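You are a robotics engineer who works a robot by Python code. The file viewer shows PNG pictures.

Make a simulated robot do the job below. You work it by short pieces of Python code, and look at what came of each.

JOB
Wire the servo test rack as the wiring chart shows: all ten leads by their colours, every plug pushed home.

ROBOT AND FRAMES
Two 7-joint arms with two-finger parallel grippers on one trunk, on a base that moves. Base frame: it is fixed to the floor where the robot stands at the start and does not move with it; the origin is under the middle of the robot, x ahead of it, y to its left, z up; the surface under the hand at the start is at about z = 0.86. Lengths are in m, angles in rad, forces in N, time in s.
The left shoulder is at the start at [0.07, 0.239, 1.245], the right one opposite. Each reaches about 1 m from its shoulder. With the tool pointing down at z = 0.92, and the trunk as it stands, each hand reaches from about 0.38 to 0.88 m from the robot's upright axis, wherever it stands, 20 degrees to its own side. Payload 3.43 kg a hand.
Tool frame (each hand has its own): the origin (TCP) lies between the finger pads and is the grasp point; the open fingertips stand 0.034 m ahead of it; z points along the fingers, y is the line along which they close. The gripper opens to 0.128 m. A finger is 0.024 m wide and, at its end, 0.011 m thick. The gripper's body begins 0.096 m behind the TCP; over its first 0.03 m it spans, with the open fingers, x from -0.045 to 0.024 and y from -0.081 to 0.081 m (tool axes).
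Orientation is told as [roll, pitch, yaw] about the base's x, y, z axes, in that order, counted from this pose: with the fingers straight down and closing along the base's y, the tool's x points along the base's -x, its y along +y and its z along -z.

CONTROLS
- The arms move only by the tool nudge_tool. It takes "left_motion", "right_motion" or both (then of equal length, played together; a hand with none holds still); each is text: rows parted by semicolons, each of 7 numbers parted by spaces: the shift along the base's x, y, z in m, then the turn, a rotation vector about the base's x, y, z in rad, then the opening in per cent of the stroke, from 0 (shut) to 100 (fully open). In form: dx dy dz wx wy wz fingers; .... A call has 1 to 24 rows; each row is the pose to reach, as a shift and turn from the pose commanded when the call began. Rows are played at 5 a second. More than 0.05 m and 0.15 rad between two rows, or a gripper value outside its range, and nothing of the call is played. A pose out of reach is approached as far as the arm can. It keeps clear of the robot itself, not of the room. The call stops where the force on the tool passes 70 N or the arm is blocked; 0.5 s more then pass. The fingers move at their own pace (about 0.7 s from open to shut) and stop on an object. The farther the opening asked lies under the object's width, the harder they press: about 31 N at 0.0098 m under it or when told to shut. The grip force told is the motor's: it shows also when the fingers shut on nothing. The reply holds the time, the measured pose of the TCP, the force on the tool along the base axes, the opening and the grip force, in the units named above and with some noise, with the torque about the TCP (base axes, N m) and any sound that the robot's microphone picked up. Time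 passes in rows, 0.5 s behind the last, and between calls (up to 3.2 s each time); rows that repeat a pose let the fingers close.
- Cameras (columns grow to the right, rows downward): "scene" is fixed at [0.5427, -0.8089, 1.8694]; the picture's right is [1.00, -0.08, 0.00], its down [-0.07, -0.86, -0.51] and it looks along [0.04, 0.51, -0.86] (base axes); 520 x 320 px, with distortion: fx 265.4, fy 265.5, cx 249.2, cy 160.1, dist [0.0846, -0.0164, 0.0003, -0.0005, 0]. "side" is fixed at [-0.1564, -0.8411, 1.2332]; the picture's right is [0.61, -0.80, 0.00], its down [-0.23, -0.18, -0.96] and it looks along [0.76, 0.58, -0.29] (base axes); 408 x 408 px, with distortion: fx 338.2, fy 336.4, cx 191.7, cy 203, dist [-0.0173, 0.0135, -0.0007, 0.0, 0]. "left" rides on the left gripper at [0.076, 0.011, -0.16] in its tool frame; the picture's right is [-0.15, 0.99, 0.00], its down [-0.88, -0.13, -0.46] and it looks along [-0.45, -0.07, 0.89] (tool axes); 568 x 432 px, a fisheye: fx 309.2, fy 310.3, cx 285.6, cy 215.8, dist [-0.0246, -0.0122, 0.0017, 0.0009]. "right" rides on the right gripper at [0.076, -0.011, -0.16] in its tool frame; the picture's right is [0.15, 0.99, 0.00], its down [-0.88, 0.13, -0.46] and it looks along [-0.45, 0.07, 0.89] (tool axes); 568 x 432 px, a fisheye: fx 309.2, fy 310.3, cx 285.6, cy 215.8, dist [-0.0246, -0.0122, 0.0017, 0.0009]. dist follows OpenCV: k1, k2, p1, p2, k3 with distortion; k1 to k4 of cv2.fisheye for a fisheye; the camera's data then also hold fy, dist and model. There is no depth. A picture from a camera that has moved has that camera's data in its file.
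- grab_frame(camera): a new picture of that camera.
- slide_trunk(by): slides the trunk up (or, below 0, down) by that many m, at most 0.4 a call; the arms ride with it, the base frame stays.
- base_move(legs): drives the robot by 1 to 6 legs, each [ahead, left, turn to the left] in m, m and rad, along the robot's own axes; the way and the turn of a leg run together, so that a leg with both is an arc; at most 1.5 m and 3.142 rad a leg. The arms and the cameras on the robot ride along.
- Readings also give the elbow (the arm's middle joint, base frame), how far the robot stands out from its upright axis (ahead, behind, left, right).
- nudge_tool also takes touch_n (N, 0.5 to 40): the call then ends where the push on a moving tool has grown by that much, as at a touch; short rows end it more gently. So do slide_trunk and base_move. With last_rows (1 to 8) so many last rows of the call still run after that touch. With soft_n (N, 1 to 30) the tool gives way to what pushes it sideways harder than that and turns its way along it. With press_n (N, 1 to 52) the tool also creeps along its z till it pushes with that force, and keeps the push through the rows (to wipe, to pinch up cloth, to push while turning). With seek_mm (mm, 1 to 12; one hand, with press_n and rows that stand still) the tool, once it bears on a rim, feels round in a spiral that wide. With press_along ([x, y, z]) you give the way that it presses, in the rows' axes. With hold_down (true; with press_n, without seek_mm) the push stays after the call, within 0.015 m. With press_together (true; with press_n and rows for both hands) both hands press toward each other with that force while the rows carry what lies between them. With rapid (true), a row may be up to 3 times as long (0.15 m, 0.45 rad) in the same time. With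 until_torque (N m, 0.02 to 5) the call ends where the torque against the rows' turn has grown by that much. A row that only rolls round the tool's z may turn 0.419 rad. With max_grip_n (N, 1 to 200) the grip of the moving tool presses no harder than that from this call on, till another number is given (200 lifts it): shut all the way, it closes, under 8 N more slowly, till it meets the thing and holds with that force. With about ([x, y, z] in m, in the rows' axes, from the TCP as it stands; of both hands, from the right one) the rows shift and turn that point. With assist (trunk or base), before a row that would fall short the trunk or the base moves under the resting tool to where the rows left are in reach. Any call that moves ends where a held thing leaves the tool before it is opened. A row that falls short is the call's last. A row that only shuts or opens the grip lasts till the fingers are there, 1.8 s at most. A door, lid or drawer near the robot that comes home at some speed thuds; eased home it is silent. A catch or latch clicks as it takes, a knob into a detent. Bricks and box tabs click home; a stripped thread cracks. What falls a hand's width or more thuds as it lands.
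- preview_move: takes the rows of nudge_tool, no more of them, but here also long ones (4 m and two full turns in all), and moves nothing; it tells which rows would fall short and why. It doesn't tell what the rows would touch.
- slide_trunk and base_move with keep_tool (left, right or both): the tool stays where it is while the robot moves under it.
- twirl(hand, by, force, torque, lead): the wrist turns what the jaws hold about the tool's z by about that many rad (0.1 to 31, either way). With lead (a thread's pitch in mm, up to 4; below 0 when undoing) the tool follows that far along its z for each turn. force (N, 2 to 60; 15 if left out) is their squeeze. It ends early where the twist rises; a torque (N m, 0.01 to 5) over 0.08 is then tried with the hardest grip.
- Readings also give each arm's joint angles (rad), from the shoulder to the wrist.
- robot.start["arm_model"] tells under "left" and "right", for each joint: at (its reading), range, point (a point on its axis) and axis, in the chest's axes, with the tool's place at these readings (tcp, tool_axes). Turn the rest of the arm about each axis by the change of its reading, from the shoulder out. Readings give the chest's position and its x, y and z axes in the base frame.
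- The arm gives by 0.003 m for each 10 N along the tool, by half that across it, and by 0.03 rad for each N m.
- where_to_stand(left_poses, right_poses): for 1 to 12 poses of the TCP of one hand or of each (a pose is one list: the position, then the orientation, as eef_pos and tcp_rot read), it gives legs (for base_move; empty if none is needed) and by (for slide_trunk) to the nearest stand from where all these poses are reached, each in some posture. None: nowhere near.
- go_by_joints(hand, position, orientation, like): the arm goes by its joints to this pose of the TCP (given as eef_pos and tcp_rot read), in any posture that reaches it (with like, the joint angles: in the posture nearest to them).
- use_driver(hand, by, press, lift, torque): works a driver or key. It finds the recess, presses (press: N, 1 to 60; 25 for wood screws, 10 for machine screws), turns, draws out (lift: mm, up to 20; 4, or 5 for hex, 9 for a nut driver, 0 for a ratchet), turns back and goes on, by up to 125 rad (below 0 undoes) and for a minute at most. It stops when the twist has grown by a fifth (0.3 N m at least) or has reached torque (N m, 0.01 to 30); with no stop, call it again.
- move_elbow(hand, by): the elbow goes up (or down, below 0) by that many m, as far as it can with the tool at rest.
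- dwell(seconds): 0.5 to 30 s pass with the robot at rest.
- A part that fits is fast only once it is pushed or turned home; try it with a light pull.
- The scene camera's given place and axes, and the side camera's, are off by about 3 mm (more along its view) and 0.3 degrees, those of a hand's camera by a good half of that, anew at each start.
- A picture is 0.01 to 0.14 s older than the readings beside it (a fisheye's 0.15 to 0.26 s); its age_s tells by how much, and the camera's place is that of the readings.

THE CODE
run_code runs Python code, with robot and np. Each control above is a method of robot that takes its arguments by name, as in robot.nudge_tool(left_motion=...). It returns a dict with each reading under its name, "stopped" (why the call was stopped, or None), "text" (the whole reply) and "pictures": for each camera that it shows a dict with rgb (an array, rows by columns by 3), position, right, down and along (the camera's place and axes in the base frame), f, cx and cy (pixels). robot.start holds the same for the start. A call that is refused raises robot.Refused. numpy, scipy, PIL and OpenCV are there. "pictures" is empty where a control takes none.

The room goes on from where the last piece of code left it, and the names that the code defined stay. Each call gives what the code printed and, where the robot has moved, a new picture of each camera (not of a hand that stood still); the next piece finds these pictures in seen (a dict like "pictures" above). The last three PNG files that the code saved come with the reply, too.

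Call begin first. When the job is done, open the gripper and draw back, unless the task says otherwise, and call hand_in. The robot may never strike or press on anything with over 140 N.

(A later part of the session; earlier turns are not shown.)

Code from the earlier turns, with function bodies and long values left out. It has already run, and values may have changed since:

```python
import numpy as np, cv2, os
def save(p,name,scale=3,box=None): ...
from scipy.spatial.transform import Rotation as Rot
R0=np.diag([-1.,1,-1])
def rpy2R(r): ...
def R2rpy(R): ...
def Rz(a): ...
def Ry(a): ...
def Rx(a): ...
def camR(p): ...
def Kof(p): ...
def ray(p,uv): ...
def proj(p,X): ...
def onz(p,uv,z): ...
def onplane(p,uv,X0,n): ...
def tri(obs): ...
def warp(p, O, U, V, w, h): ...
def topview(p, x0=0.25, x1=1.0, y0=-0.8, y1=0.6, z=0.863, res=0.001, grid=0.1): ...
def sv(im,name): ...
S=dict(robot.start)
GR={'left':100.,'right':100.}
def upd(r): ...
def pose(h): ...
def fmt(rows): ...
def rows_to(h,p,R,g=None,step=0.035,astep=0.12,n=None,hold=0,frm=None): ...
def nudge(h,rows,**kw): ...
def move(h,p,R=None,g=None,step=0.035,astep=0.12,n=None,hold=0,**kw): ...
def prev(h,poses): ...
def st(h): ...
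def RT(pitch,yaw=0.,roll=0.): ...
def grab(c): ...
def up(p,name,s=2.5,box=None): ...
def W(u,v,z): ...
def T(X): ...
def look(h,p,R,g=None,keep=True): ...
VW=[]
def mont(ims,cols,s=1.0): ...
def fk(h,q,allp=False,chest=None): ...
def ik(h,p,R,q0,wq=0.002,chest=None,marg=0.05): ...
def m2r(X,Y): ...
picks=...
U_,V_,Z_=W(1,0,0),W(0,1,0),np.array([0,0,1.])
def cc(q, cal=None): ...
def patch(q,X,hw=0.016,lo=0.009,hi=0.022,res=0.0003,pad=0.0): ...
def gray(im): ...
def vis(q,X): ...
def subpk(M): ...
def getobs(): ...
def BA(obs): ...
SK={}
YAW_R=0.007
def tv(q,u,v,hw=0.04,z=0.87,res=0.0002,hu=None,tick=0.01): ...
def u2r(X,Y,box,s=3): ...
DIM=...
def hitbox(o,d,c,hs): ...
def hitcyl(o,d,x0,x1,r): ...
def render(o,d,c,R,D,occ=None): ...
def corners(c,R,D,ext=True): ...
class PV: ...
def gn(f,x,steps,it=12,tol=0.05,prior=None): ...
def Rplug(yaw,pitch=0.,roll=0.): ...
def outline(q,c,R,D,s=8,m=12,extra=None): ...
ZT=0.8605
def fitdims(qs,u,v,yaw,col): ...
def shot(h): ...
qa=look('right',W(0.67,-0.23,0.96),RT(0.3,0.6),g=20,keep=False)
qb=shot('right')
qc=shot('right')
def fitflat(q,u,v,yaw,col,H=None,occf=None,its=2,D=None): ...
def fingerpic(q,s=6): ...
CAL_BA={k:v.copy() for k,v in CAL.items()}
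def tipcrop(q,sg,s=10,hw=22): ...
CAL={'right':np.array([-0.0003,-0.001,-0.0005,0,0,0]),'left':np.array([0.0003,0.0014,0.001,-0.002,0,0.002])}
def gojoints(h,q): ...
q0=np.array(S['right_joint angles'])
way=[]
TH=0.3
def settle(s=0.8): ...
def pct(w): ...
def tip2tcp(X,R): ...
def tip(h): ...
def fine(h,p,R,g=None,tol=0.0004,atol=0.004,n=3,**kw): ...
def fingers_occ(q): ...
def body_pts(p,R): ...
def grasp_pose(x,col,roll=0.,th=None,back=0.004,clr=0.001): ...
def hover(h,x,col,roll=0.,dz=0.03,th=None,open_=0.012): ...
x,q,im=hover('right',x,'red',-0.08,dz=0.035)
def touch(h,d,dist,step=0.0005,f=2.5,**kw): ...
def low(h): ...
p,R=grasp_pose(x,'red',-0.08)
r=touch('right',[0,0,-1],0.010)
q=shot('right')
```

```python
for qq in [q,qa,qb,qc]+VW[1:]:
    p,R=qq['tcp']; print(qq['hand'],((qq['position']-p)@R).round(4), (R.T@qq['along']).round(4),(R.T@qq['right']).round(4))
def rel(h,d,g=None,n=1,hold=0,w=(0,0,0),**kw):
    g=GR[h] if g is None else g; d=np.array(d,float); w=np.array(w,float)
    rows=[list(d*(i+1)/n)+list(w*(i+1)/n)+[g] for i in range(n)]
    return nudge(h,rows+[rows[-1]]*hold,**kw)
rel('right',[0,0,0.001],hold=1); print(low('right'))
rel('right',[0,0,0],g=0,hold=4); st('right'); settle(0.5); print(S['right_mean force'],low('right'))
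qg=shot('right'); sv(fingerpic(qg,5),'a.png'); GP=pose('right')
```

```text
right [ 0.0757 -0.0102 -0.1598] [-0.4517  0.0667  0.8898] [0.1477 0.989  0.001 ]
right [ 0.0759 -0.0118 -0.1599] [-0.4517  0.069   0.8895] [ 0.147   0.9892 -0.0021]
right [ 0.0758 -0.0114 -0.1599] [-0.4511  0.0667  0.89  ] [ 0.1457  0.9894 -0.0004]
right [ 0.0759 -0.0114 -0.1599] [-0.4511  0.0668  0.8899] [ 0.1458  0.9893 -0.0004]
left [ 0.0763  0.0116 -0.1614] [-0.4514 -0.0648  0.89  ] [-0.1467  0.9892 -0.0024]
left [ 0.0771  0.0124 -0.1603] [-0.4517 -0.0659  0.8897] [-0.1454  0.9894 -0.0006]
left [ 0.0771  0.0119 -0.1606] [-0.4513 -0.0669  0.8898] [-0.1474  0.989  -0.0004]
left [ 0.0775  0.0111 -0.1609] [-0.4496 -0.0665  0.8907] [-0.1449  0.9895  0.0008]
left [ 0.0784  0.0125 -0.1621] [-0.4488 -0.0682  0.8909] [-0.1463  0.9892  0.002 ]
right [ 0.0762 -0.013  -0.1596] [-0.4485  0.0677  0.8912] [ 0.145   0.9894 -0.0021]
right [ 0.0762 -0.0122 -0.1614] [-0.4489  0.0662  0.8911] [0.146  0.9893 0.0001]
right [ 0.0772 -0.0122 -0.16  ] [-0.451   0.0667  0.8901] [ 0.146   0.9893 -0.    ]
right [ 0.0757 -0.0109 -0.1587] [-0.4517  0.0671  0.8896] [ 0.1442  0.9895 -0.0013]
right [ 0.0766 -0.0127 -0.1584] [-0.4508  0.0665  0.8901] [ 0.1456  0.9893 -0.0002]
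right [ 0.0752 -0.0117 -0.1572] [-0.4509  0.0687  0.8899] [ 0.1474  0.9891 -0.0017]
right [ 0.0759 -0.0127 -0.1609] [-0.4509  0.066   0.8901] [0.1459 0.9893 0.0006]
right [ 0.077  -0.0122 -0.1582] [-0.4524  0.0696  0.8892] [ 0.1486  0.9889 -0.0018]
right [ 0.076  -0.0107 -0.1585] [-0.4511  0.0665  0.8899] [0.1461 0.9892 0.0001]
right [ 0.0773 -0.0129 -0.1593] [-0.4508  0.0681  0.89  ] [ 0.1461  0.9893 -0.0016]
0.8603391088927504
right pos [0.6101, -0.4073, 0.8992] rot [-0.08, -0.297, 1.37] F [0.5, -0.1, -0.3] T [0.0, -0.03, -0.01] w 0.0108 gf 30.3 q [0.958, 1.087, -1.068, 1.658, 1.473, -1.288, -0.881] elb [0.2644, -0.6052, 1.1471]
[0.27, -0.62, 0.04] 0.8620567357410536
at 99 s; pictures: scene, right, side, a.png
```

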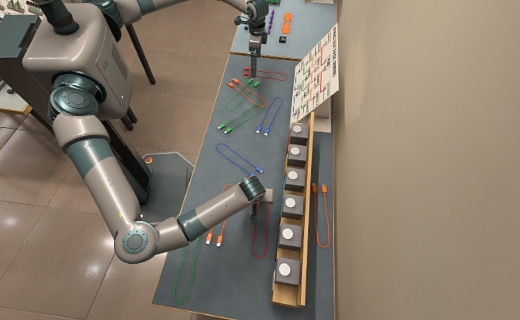

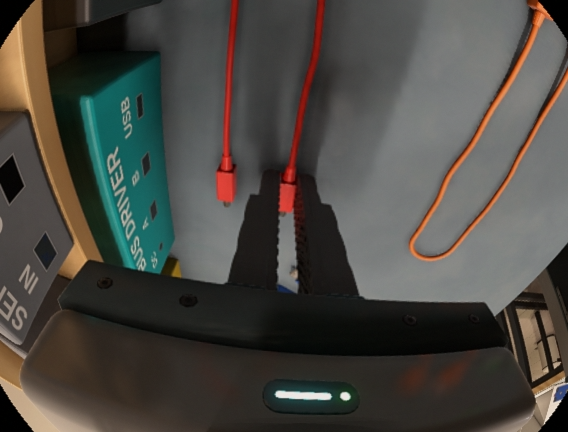

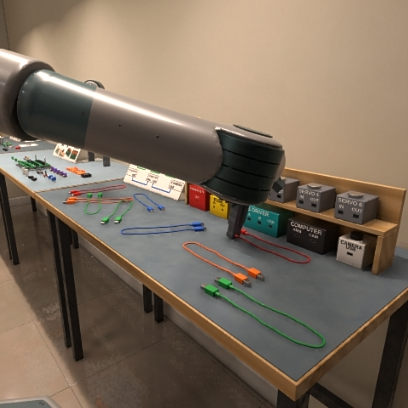

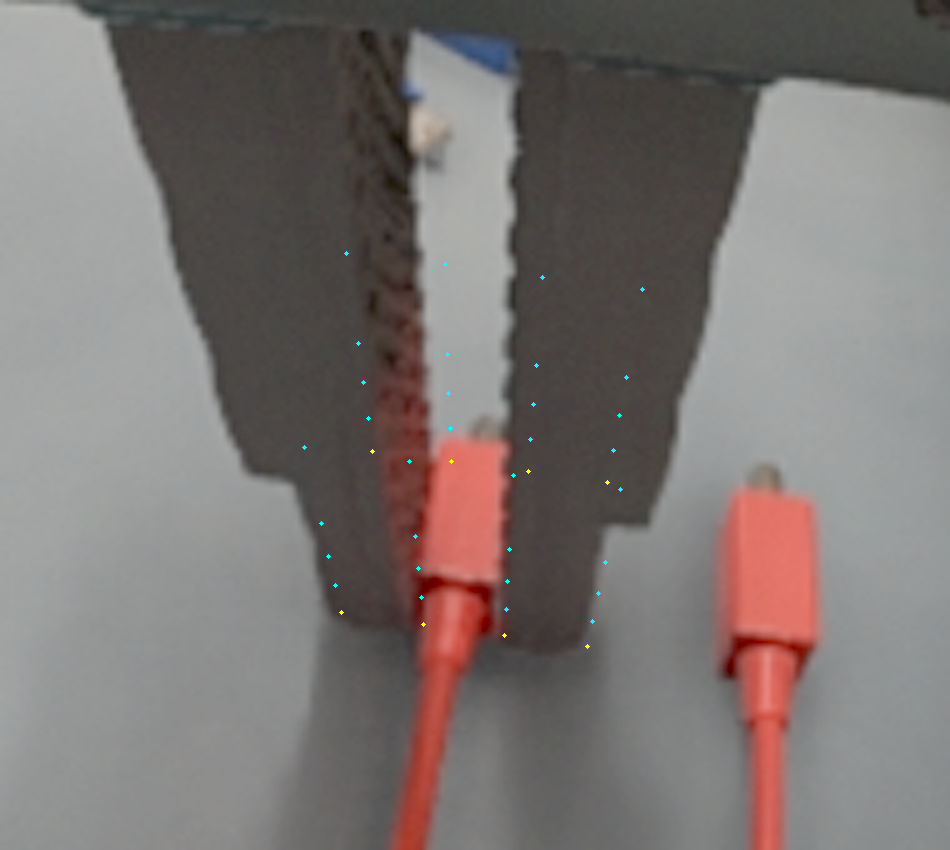

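```python
CT={'right':np.array([0.076,-0.0114,-0.1599]),'left':np.array([0.076,0.0114,-0.1599])}
def g32(q,box): return gray(q['rgb'][box[1]:box[3],box[0]:box[2]])
ref=g32(qg,(100,20,245,240))
def trk(q):
    wm=np.eye(2,3,dtype=np.float32); cv2.findTransformECC(ref,g32(q,(100,20,245,240)),wm,cv2.MOTION_TRANSLATION); return wm[:,2]
print('qg',qg['tcp'][0],qg['position'],qg['position']-qg['tcp'][1]@CT['right'])
for i in range(5):
    r=settle(0.5); rr=robot.grab_frame(camera='right'); q=rr['pictures']['right']; p,R=pose('right')
    print(r['t'],rr['text'][:40].replace('\n',' '),p,S['right_tcp_rot'],q['position']-R@CT['right'],trk(q),S['chest position'])
```

```text
qg [ 0.6101 -0.4072  0.899 ] [ 0.584  -0.5248  1.0287] [ 0.6092 -0.4079  0.8977]
99.3 taken [ 0.6101 -0.4072  0.899 ] [-0.08, -0.297, 1.37] [ 0.6092 -0.4079  0.8977] [-0.0488 -0.0156] [0.0064, -0.0005, 1.2608]
99.8 taken [ 0.6101 -0.4072  0.899 ] [-0.08, -0.297, 1.37] [ 0.6092 -0.4079  0.8977] [ 0.0155 -0.044 ] [0.0064, -0.0005, 1.2608]
100.3 taken [ 0.6101 -0.4072  0.8991] [-0.08, -0.297, 1.37] [ 0.6092 -0.4079  0.8977] [ 0.0616 -0.0313] [0.0064, -0.0005, 1.2608]
100.9 taken [ 0.6101 -0.4072  0.8991] [-0.08, -0.297, 1.37] [ 0.6092 -0.4079  0.8977] [ 0.013  -0.0066] [0.0064, -0.0005, 1.2608]
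101.4 taken [ 0.6101 -0.4072  0.8991] [-0.08, -0.297, 1.37] [ 0.6092 -0.4079  0.8977] [ 0.0332 -0.0132] [0.0064, -0.0005, 1.2608]
at 101 s; pictures: scene, side
```

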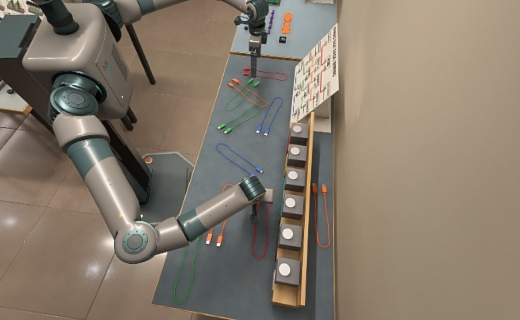

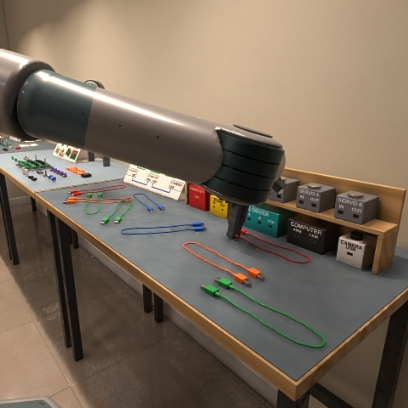

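```python
def orth(al,ri):
    al=np.array(al)/np.linalg.norm(al); ri=np.array(ri); ri=ri-al*(ri@al); ri/=np.linalg.norm(ri); return np.stack([ri,np.cross(al,ri),al],1)
CR={'right':orth([-0.4507,0.0671,0.8902],[0.1461,0.9893,-0.0004]),'left':orth([-0.4506,-0.0668,0.8903],[-0.1461,0.9893,0.0])}
def fuse(q,a=0.5):
    h=q['hand']; p,R=q.get('tcp0',q['tcp']); o=dict(q); raw=q.get('raw',(q['position'],camR(q)))
    Rc=raw[1]@CR[h].T; Rc=Rot.from_matrix(Rc).as_matrix(); pc=raw[0]-Rc@CT[h]
    Rm=Rot.from_rotvec(a*Rot.from_matrix(R@Rc.T).as_rotvec()).as_matrix()@Rc; pm=pc+a*(p-pc)
    o['raw']=raw; o['tcp0']=(p,R); o['tcp']=(pm,Rm); o['position']=pm+Rm@CT[h]; o['right'],o['down'],o['along']=(Rm@CR[h]).T
    return o
for a in(0,0.5,1):
    E=[]
    for k,L in picks.items():
        X,e=tri([(cc(fuse(VW[i],a),CAL_BA),m2r(x,y)) for i,x,y in L]); E+=e
    print(a,np.sqrt(np.mean(np.square(E)))*1000)
def shot(h):
    q=grab(h); q['tcp']=pose(h); q['hand']=h; q['w']=S[h+'_gripper_width']; return fuse(q)
qg=fuse(qg)
# in-hand pose: x = (along, lateral, height offsets in level frame at the tip; pitch, yaw)
def hand2plug(q,y,th=None):
    th=TH if th is None else th
    p,R=q['tcp'] if isinstance(q,dict) else q
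    Rl=R@R0.T@Ry(th)
    return p+0.034*R[:,2]+Rl@np.array(y[:3]),Rl@Rz(y[4])@Ry(-y[3])
def fithand(q,col,y0,sig=(0.002,0.001,0.001,0.04,0.01),th=None):
    D=DIM[col]; y=np.array(y0,float)
    for it in range(2):
        pv=PV(q,*hand2plug(q,y,th),D,occf=fingers_occ(q),m=3)
        y,e=gn(lambda y:pv.res(*hand2plug(q,y,th),D),y,[3e-4,3e-4,3e-4,.03,.02],prior=(np.array(y0),np.array(sig)))
    return y,e,outline(q,*hand2plug(q,y,th),D)
y,e,im=fithand(qg,'red',[0.004,0,0,0,0]); print(y,e)
sv(mont([fingerpic(qg,4),im],2),'a.png')
```

```text
0 0.8203762099481897
0.5 0.7387214984741077
1 0.9523237686605163
[ 0.0056  0.0005 -0.0005 -0.0163  0.0027] 4.430338031725495
at 101 s; pictures: a.png
```

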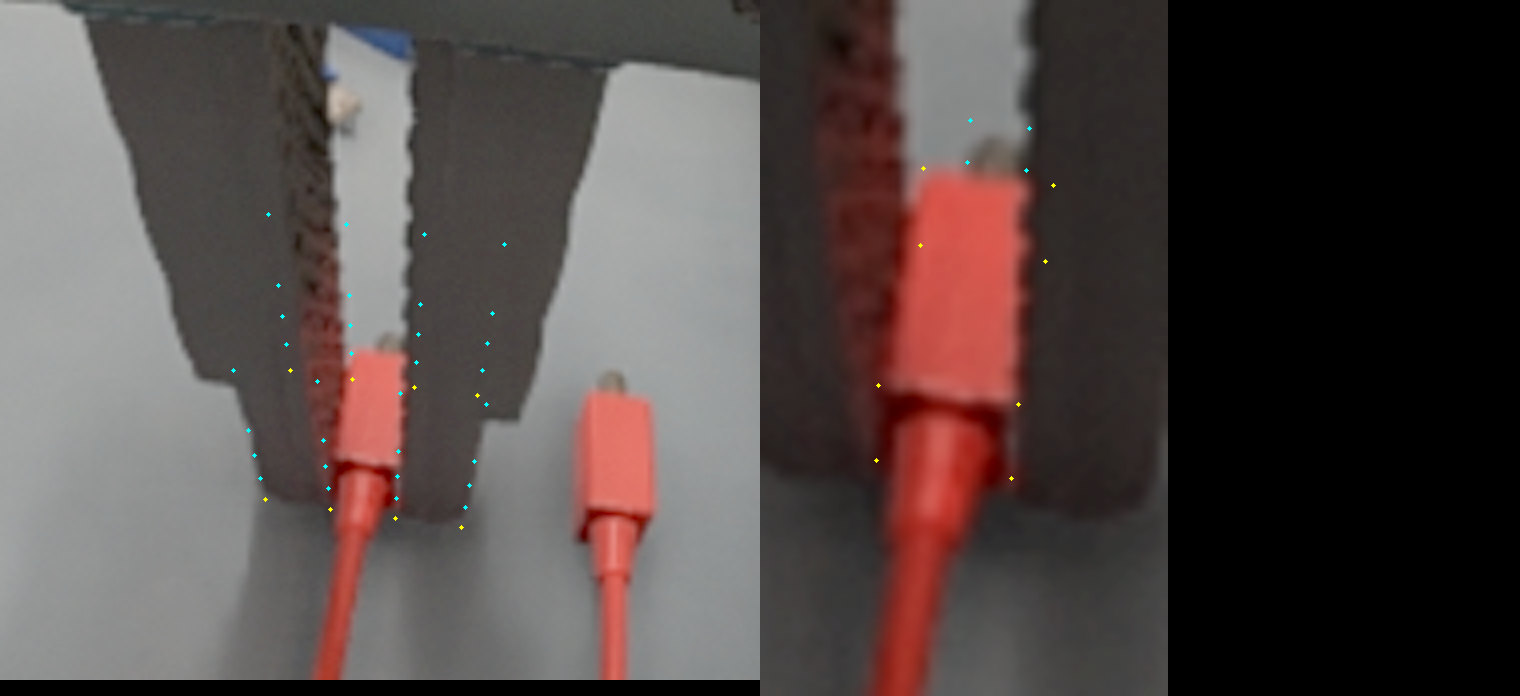

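```python
CAL['right'][0]=-0.0007
CMD={h:pose(h) for h in('left','right')}
def nudge(h,rows,**kw):
    r=upd(robot.nudge_tool(**{h+'_motion':fmt(rows)},**kw)); GR[h]=rows[-1][6]
    p,R=CMD[h]; l=np.array(rows[-1]); p=p+l[:3]; R=Rot.from_rotvec(l[3:6]).as_matrix()@R
    pm,Rm=pose(h); dR=Rot.from_matrix(Rm@R.T).as_rotvec()
    if r['stopped']: print('STOPPED:',r['stopped'])
    if r['stopped'] or np.linalg.norm(pm-p)>0.006 or np.linalg.norm(dR)>0.04 or 'press_n' in kw: 
        if not r['stopped'] and 'press_n' not in kw: print('off by',pm-p,dR)
        CMD[h]=(pm,Rm)
    else: CMD[h]=(p+0.2*(pm-p),Rot.from_rotvec(0.2*dR).as_matrix()@R)
    for line in r['text'].split('\n'):
        if 'sound' in line or 'heard' in line or 'click' in line or 'thud' in line: print('>>',line)
    return r
def move(h,p,R=None,g=None,step=0.035,astep=0.12,n=None,hold=0,**kw):
    if R is None: R=CMD[h][1]
    for k in range(12):
        rows=rows_to(h,p,R,g,step,astep,n,hold,frm=CMD[h])
        if len(rows)<=24: return nudge(h,rows,**kw)
        r=nudge(h,rows[:min(24,len(rows)-hold-1)],**kw); n=None
        if r['stopped']: return r
    return r
def touch(h,d,dist,step=0.0005,f=2.5,**kw):
    n=int(np.ceil(dist/step)); assert n<=24
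    d=np.array(d,float)
    import io,contextlib
    with contextlib.redirect_stdout(io.StringIO()):
        r=nudge(h,[list(d*step*(i+1))+[0,0,0,GR[h]] for i in range(n)],touch_n=f,**kw)
    return r
p,R=CMD['right']
move('right',p+[0,0,0.03],step=0.01)
move('right',W(0.64,-0.27,1.06),RT(TH,1.6),step=0.012,hold=2); settle(); st('right'); print(S['right_mean force'])
q=shot('right'); y,e,im=fithand(q,'red',[0.0055,0,0,0,0]); print(y,e)
def tvs(p,u0=0.36,u1=1.02,v0=-0.72,v1=0.62,z=0.864,res=0.001):
    return tv(p,(u0+u1)/2,(v0+v1)/2,(v1-v0)/2,z,res,(u1-u0)/2,0.1)
sv(im,'a.png'); save(grab('side'),'b.png',4,(130,110,408,360))
```

```text
right pos [0.5547, -0.4165, 1.0595] rot [-0.001, -0.303, 1.352] F [0.0, 0.3, 0.1] T [-0.01, -0.01, 0.0] w 0.0107 gf 31.2 q [1.147, 1.206, -0.944, 1.822, 1.693, -1.604, -0.763] elb [0.2382, -0.6288, 1.2044]
[0.22, -0.06, -0.19]
[ 0.0055  0.     -0.0003 -0.0119  0.0065] 6.02268127905057
at 107 s; pictures: scene, right, side, a.png, b.png
```

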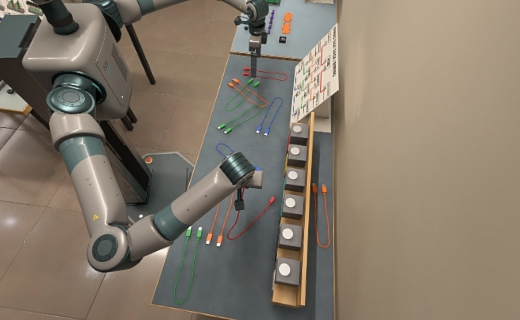

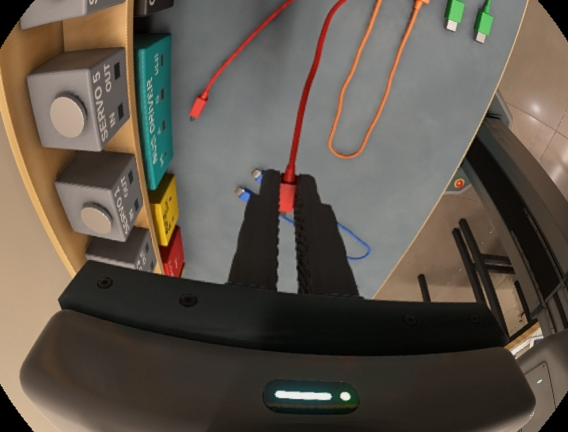

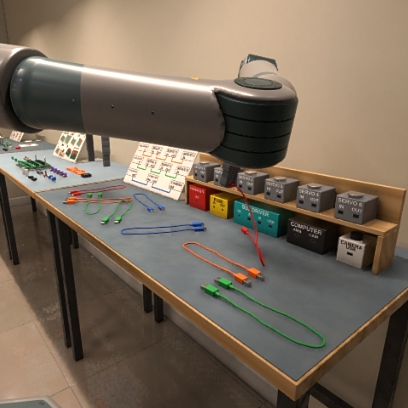

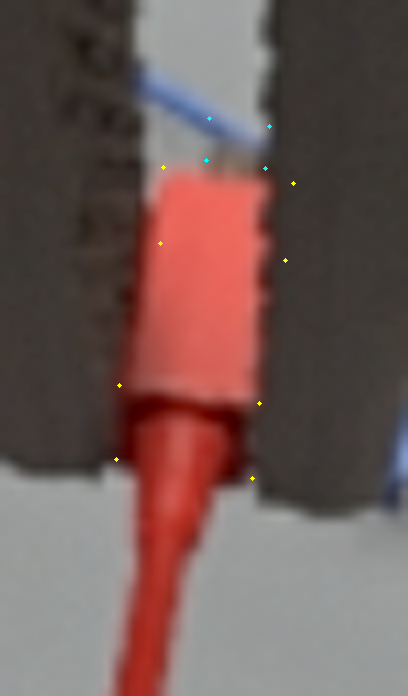

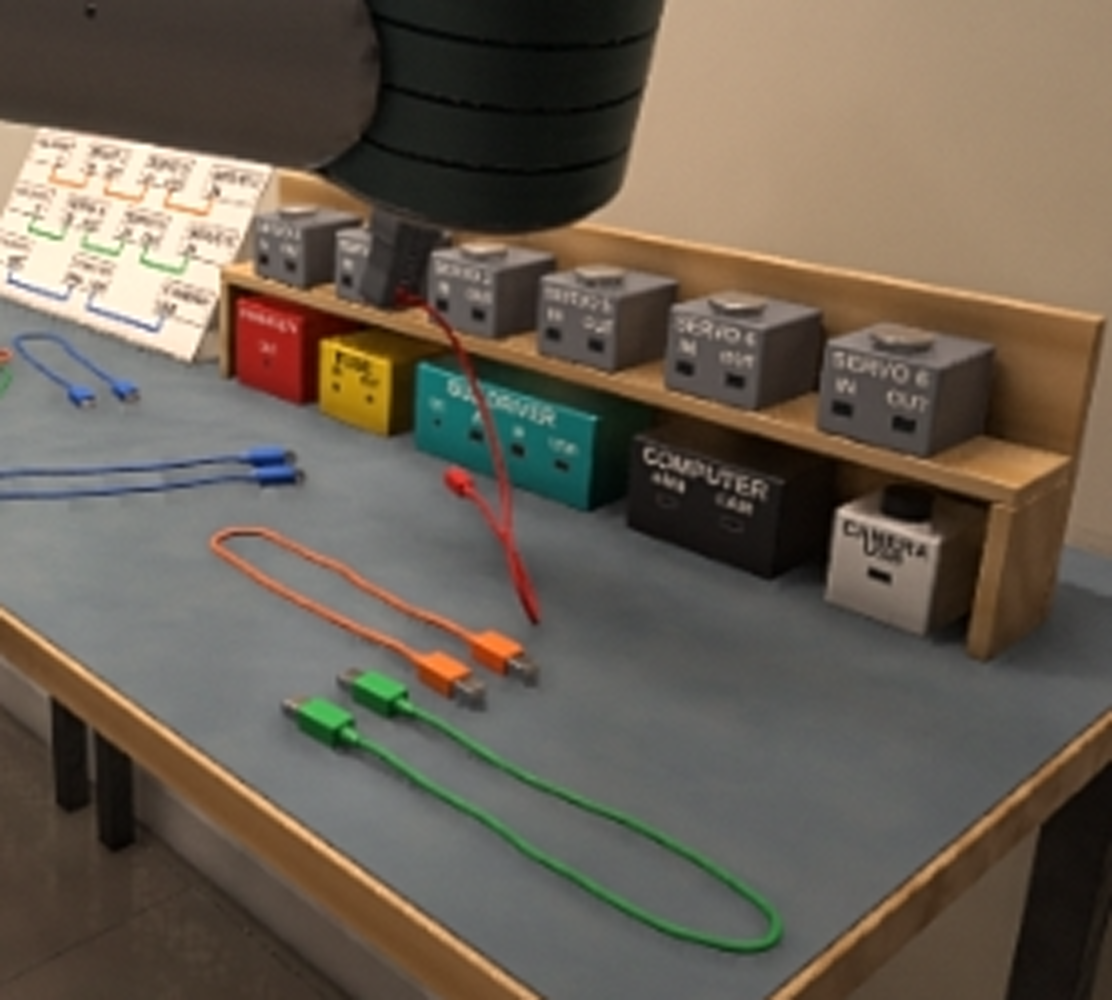

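```python
move('right',W(0.56,-0.27,1.22),RT(TH,0.8),step=0.012,hold=2); settle(); st('right')
q=shot('right'); sc=grab('scene'); sd=grab('side')
sv(tvs(q,0.4,0.85,-0.6,0.1,res=0.0007),'a.png'); save(sd,'b.png',4,(130,60,408,360))
```

```text
right pos [0.478, -0.3965, 1.2184] rot [0.005, -0.299, 0.558] F [-0.1, -0.1, 0.3] T [-0.01, 0.0, -0.02] w 0.0107 gf 30.8 q [1.424, 1.276, -0.815, 2.133, 1.78, -1.822, 0.328] elb [0.2205, -0.641, 1.2655]
at 113 s; pictures: scene, right, side, a.png, b.png
```

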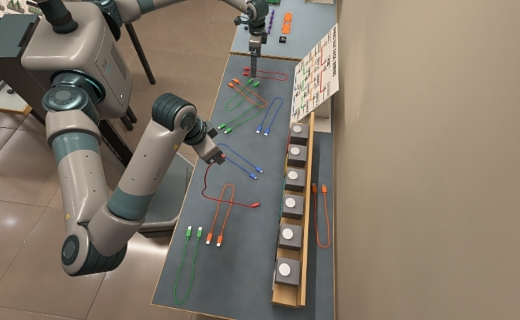

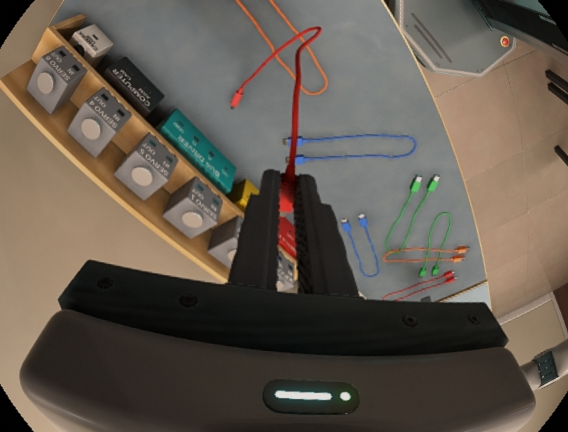

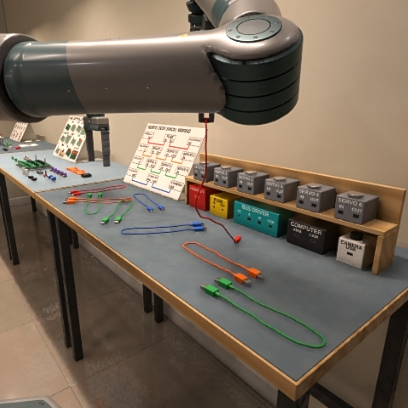

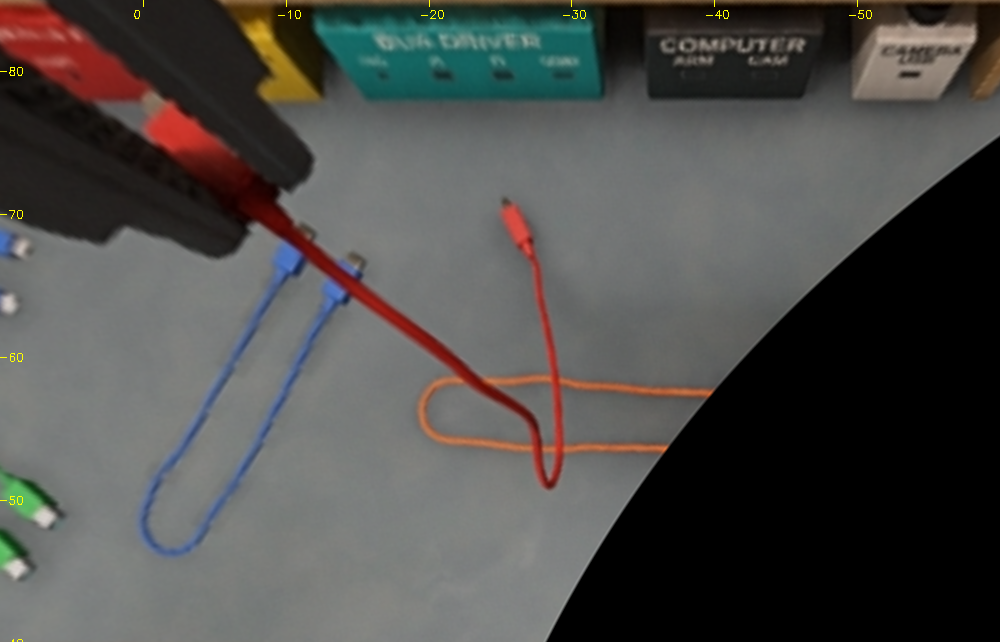

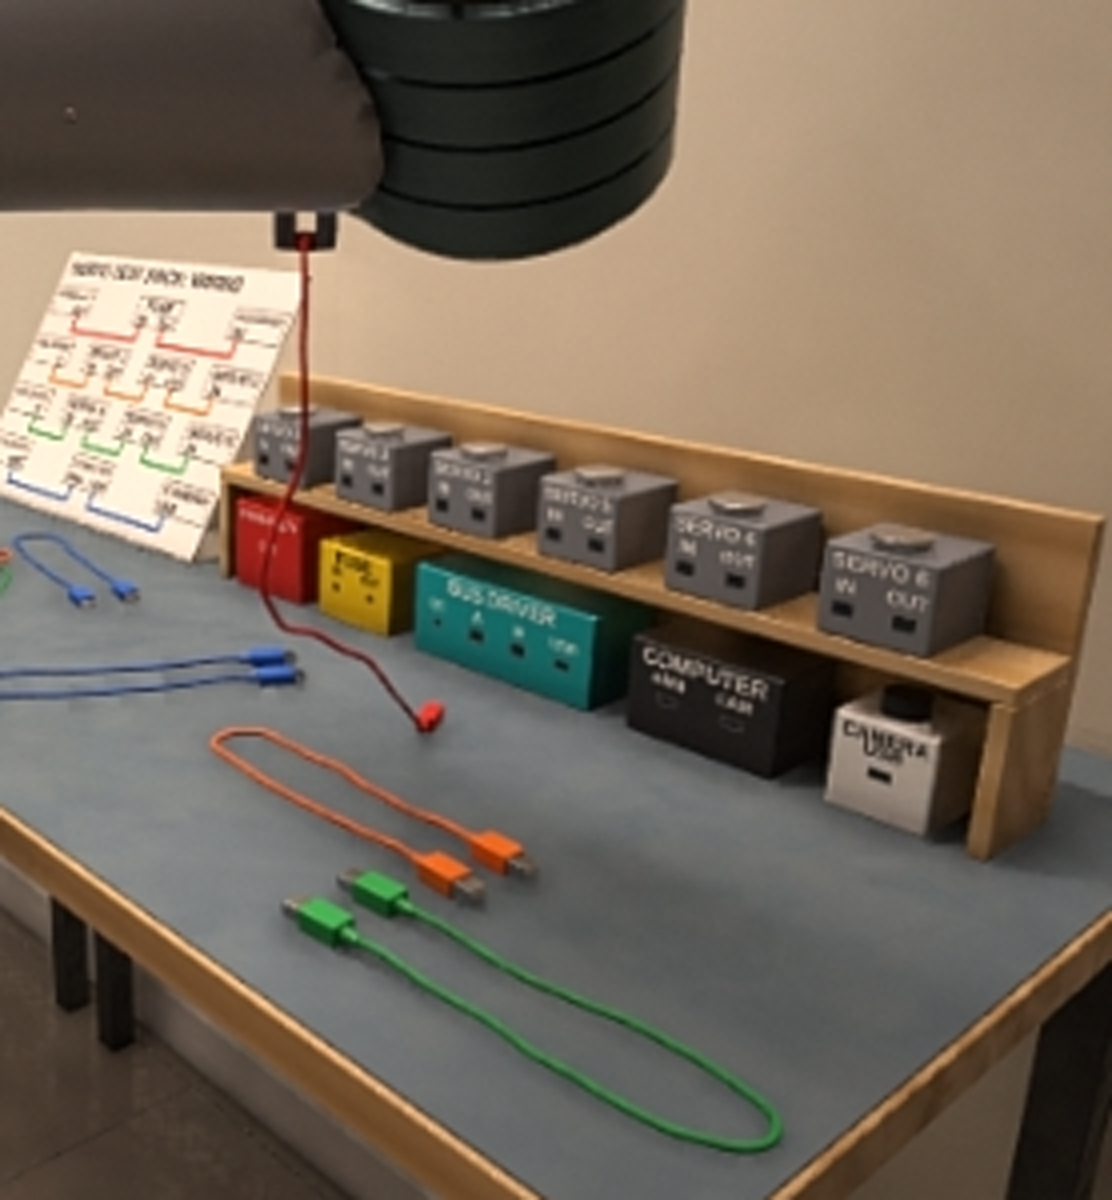

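```python
NRM=Rplug(YAW_R)[:,0]; LAT=Rplug(YAW_R)[:,1]
def nose(q,y,col,th=None):
    c,R=hand2plug(q,y,th); return c+R[:,0]*(DIM[col]['L']/2+DIM[col]['nl'])
def ins_pose(k,y,col,gap,dv=0,dz=0,th=None):
    th=TH if th is None else th
    R=RT(th-y[3],YAW_R-y[4]); n0=nose((np.zeros(3),R),y,col,th)
    return SK[k]-gap*NRM+dv*LAT+dz*Z_-n0,R
Y=np.array([0.0049,0,-0.0011,0,0])
move('right',W(0.58,-0.10,1.15),RT(TH,0.3),step=0.015)
move('right',W(0.68,0.02,1.0),RT(TH,0.0),step=0.015)
p,R=ins_pose('POWER.OUT',Y,'red',0.02,dv=0.004)
print(T(p),body_pts(p+0.03*NRM,R).round(3))
move('right',p,R,step=0.012,hold=2); settle(); st('right')
q=shot('right')
def facev(q,k,hw=0.02,hh=0.02,res=0.0001,du=0):
    X=SK[k]+du*NRM; w=int(2*hw/res);h=int(2*hh/res)
    im=warp(cc(q),X+LAT*hw+Z_*hh,-LAT*res,-Z_*res,w,h); im=(255*(im/255.)**0.7).astype(np.uint8)
    for a in np.arange(-hw,hw,0.005):
        i=int(round((a+hw)/res)); cv2.line(im,(i,h-8),(i,h),(255,255,0),1)
    for a in np.arange(-hh,hh,0.005):
        i=int(round((a+hh)/res)); cv2.line(im,(0,i),(8,i),(255,255,0),1)
    cv2.drawMarker(im,(w//2,h//2),(255,0,255),cv2.MARKER_CROSS,10,1)
    return im
sv(mont([fingerpic(q,4),facev(q,'POWER.OUT',0.03,0.03)],2),'a.png')
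sv(tvs(q,0.5,0.85,-0.35,0.2,res=0.0007),'b.png')
```

```text
[0.7218 0.0337 0.9241] [[ 0.767 -0.047  1.029]
 [ 0.758 -0.047  1.058]
 [ 0.766  0.115  1.029]
 [ 0.757  0.115  1.058]
 [ 0.701 -0.047  1.009]
 [ 0.692 -0.048  1.037]
 [ 0.7    0.115  1.009]
 [ 0.691  0.114  1.037]
 [ 0.617  0.033  1.039]
 [ 0.653  0.033  1.04 ]]
right pos [0.7069, -0.1406, 0.9239] rot [-0.002, -0.304, -0.238] F [0.0, -1.1, 1.1] T [0.01, 0.01, -0.05] w 0.0107 gf 31.3 q [1.306, 0.482, -1.449, 1.592, 1.037, -1.501, 1.342] elb [0.4522, -0.4096, 1.1629]
at 123 s; pictures: scene, right, side, a.png, b.png
```

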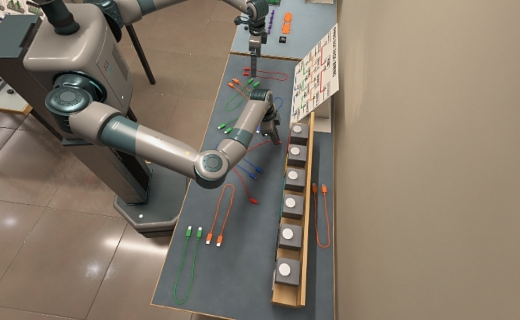

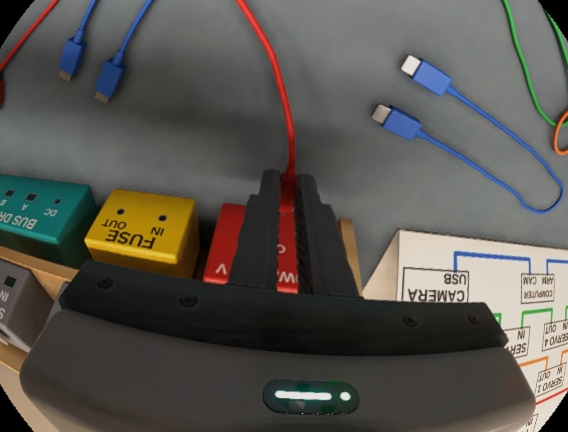

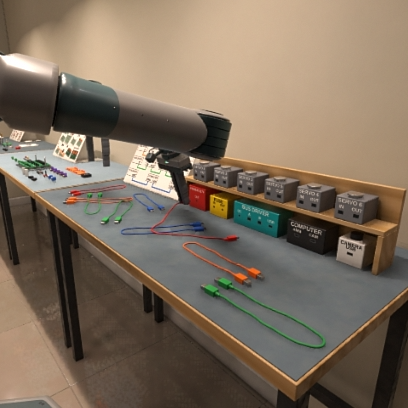

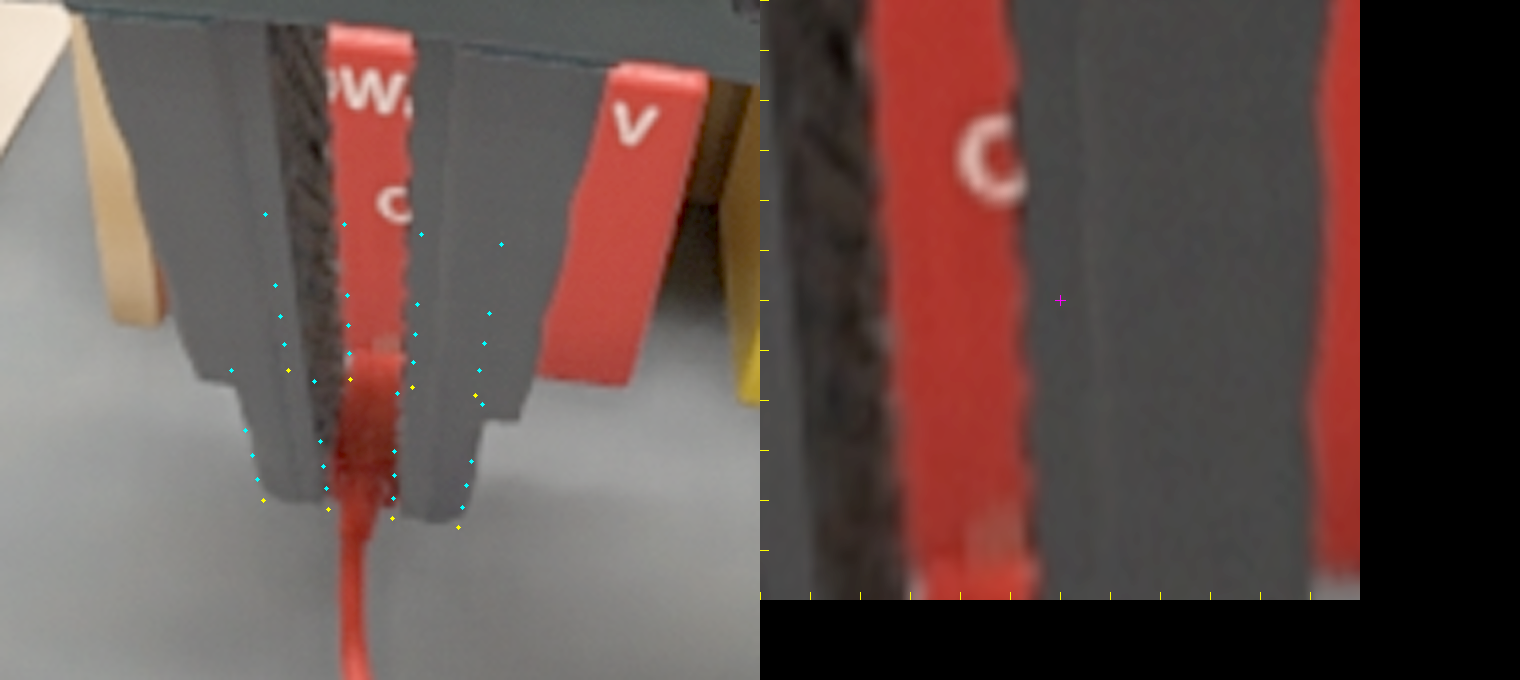

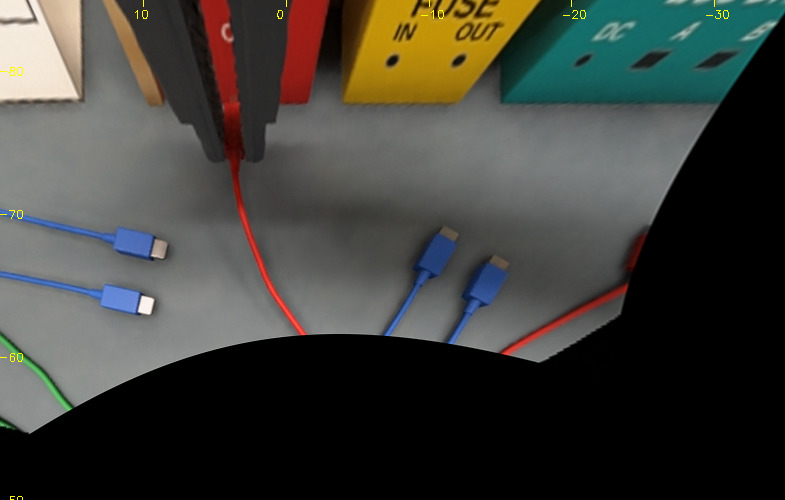

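```python
p,R=ins_pose('POWER.OUT',Y,'red',0.012,dv=-0.003)
move('right',p,R,step=0.004,hold=2); settle(); st('right')
q=shot('right'); print(T(q['tcp'][0]),T(CMD['right'][0]))
sv(mont([fingerpic(q,4),facev(q,'POWER.OUT',0.02,0.03),facev(q,'FUSE.IN',0.01,0.01),facev(q,'FUSE.OUT',0.01,0.01)],2),'a.png')
```

```text
right pos [0.714, -0.1498, 0.9256] rot [-0.002, -0.304, -0.238] F [-0.1, -0.3, 0.2] T [-0.01, 0.0, 0.02] w 0.0107 gf 30.8 q [1.306, 0.492, -1.443, 1.576, 1.038, -1.491, 1.319] elb [0.449, -0.4119, 1.1608]
[0.7295 0.026  0.9248] [0.7297 0.0266 0.9244]
at 125 s; pictures: scene, right, side, a.png
```

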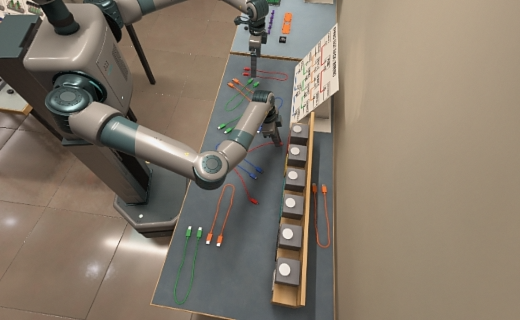

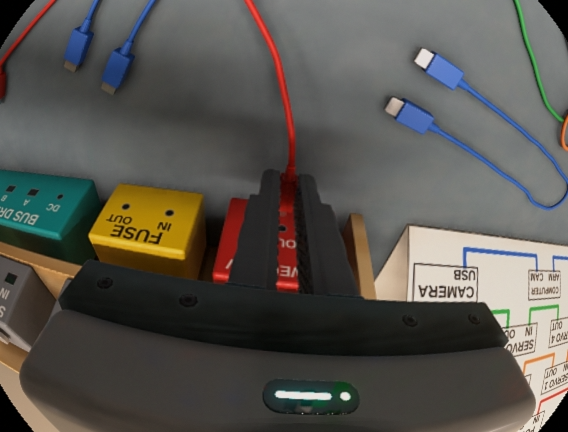

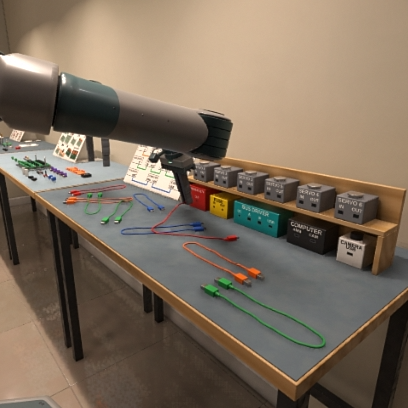

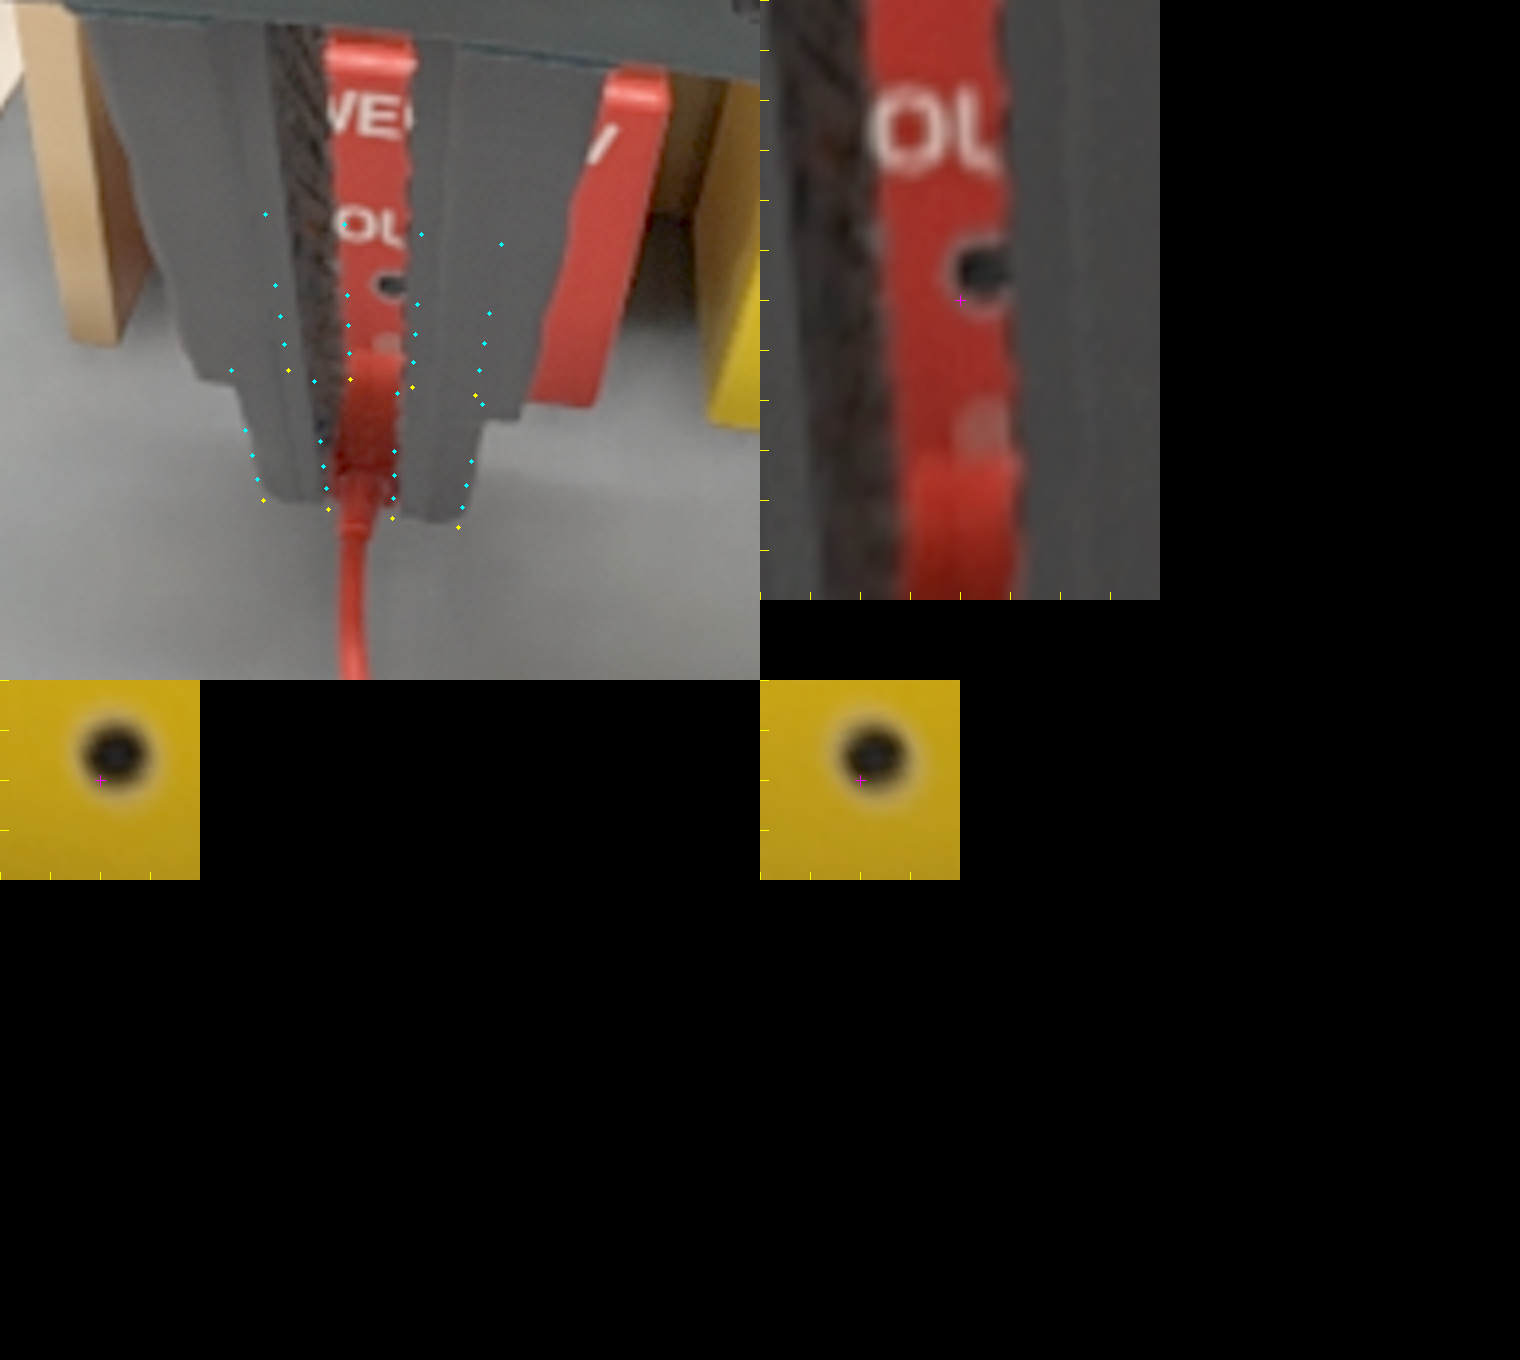

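```python
def F(h):
    f=T(np.array(S.get(h+'_mean force',S[h+'_wrist_force']))); return f.round(1)
rel('right',0.0014*LAT+0.001*Z_+0.007*NRM,n=3,hold=2); settle(0.5); qA=shot('right'); print(T(nose(qA,Y,'red')),T(SK['POWER.OUT']))
r=touch('right',NRM,0.012,f=3); print(r['stopped']); settle(0.6); st('right'); print(F('right'))
q=shot('right'); print(T(nose(q,Y,'red')))
sv(mont([facev(qA,'POWER.OUT',0.02,0.03),facev(q,'POWER.OUT',0.02,0.03),fingerpic(q,4)],3),'a.png')
```

```text
[0.7729 0.0281 0.8911] [0.7783 0.03   0.8905]
stopped in row 23 (right hand): the force on the tool changed by as much as was asked; the commanded pose now lies on the row's line, as far along as the tool got
right pos [0.7293, -0.1512, 0.9251] rot [-0.002, -0.302, -0.238] F [-1.6, 0.6, 0.2] T [-0.02, 0.08, -0.01] w 0.0107 gf 31.2 q [1.323, 0.476, -1.456, 1.511, 1.059, -1.466, 1.281] elb [0.4568, -0.4083, 1.164]
[-1.4  0.1 -0.5]
[0.7816 0.0285 0.8916]
at 133 s; pictures: scene, right, side
```

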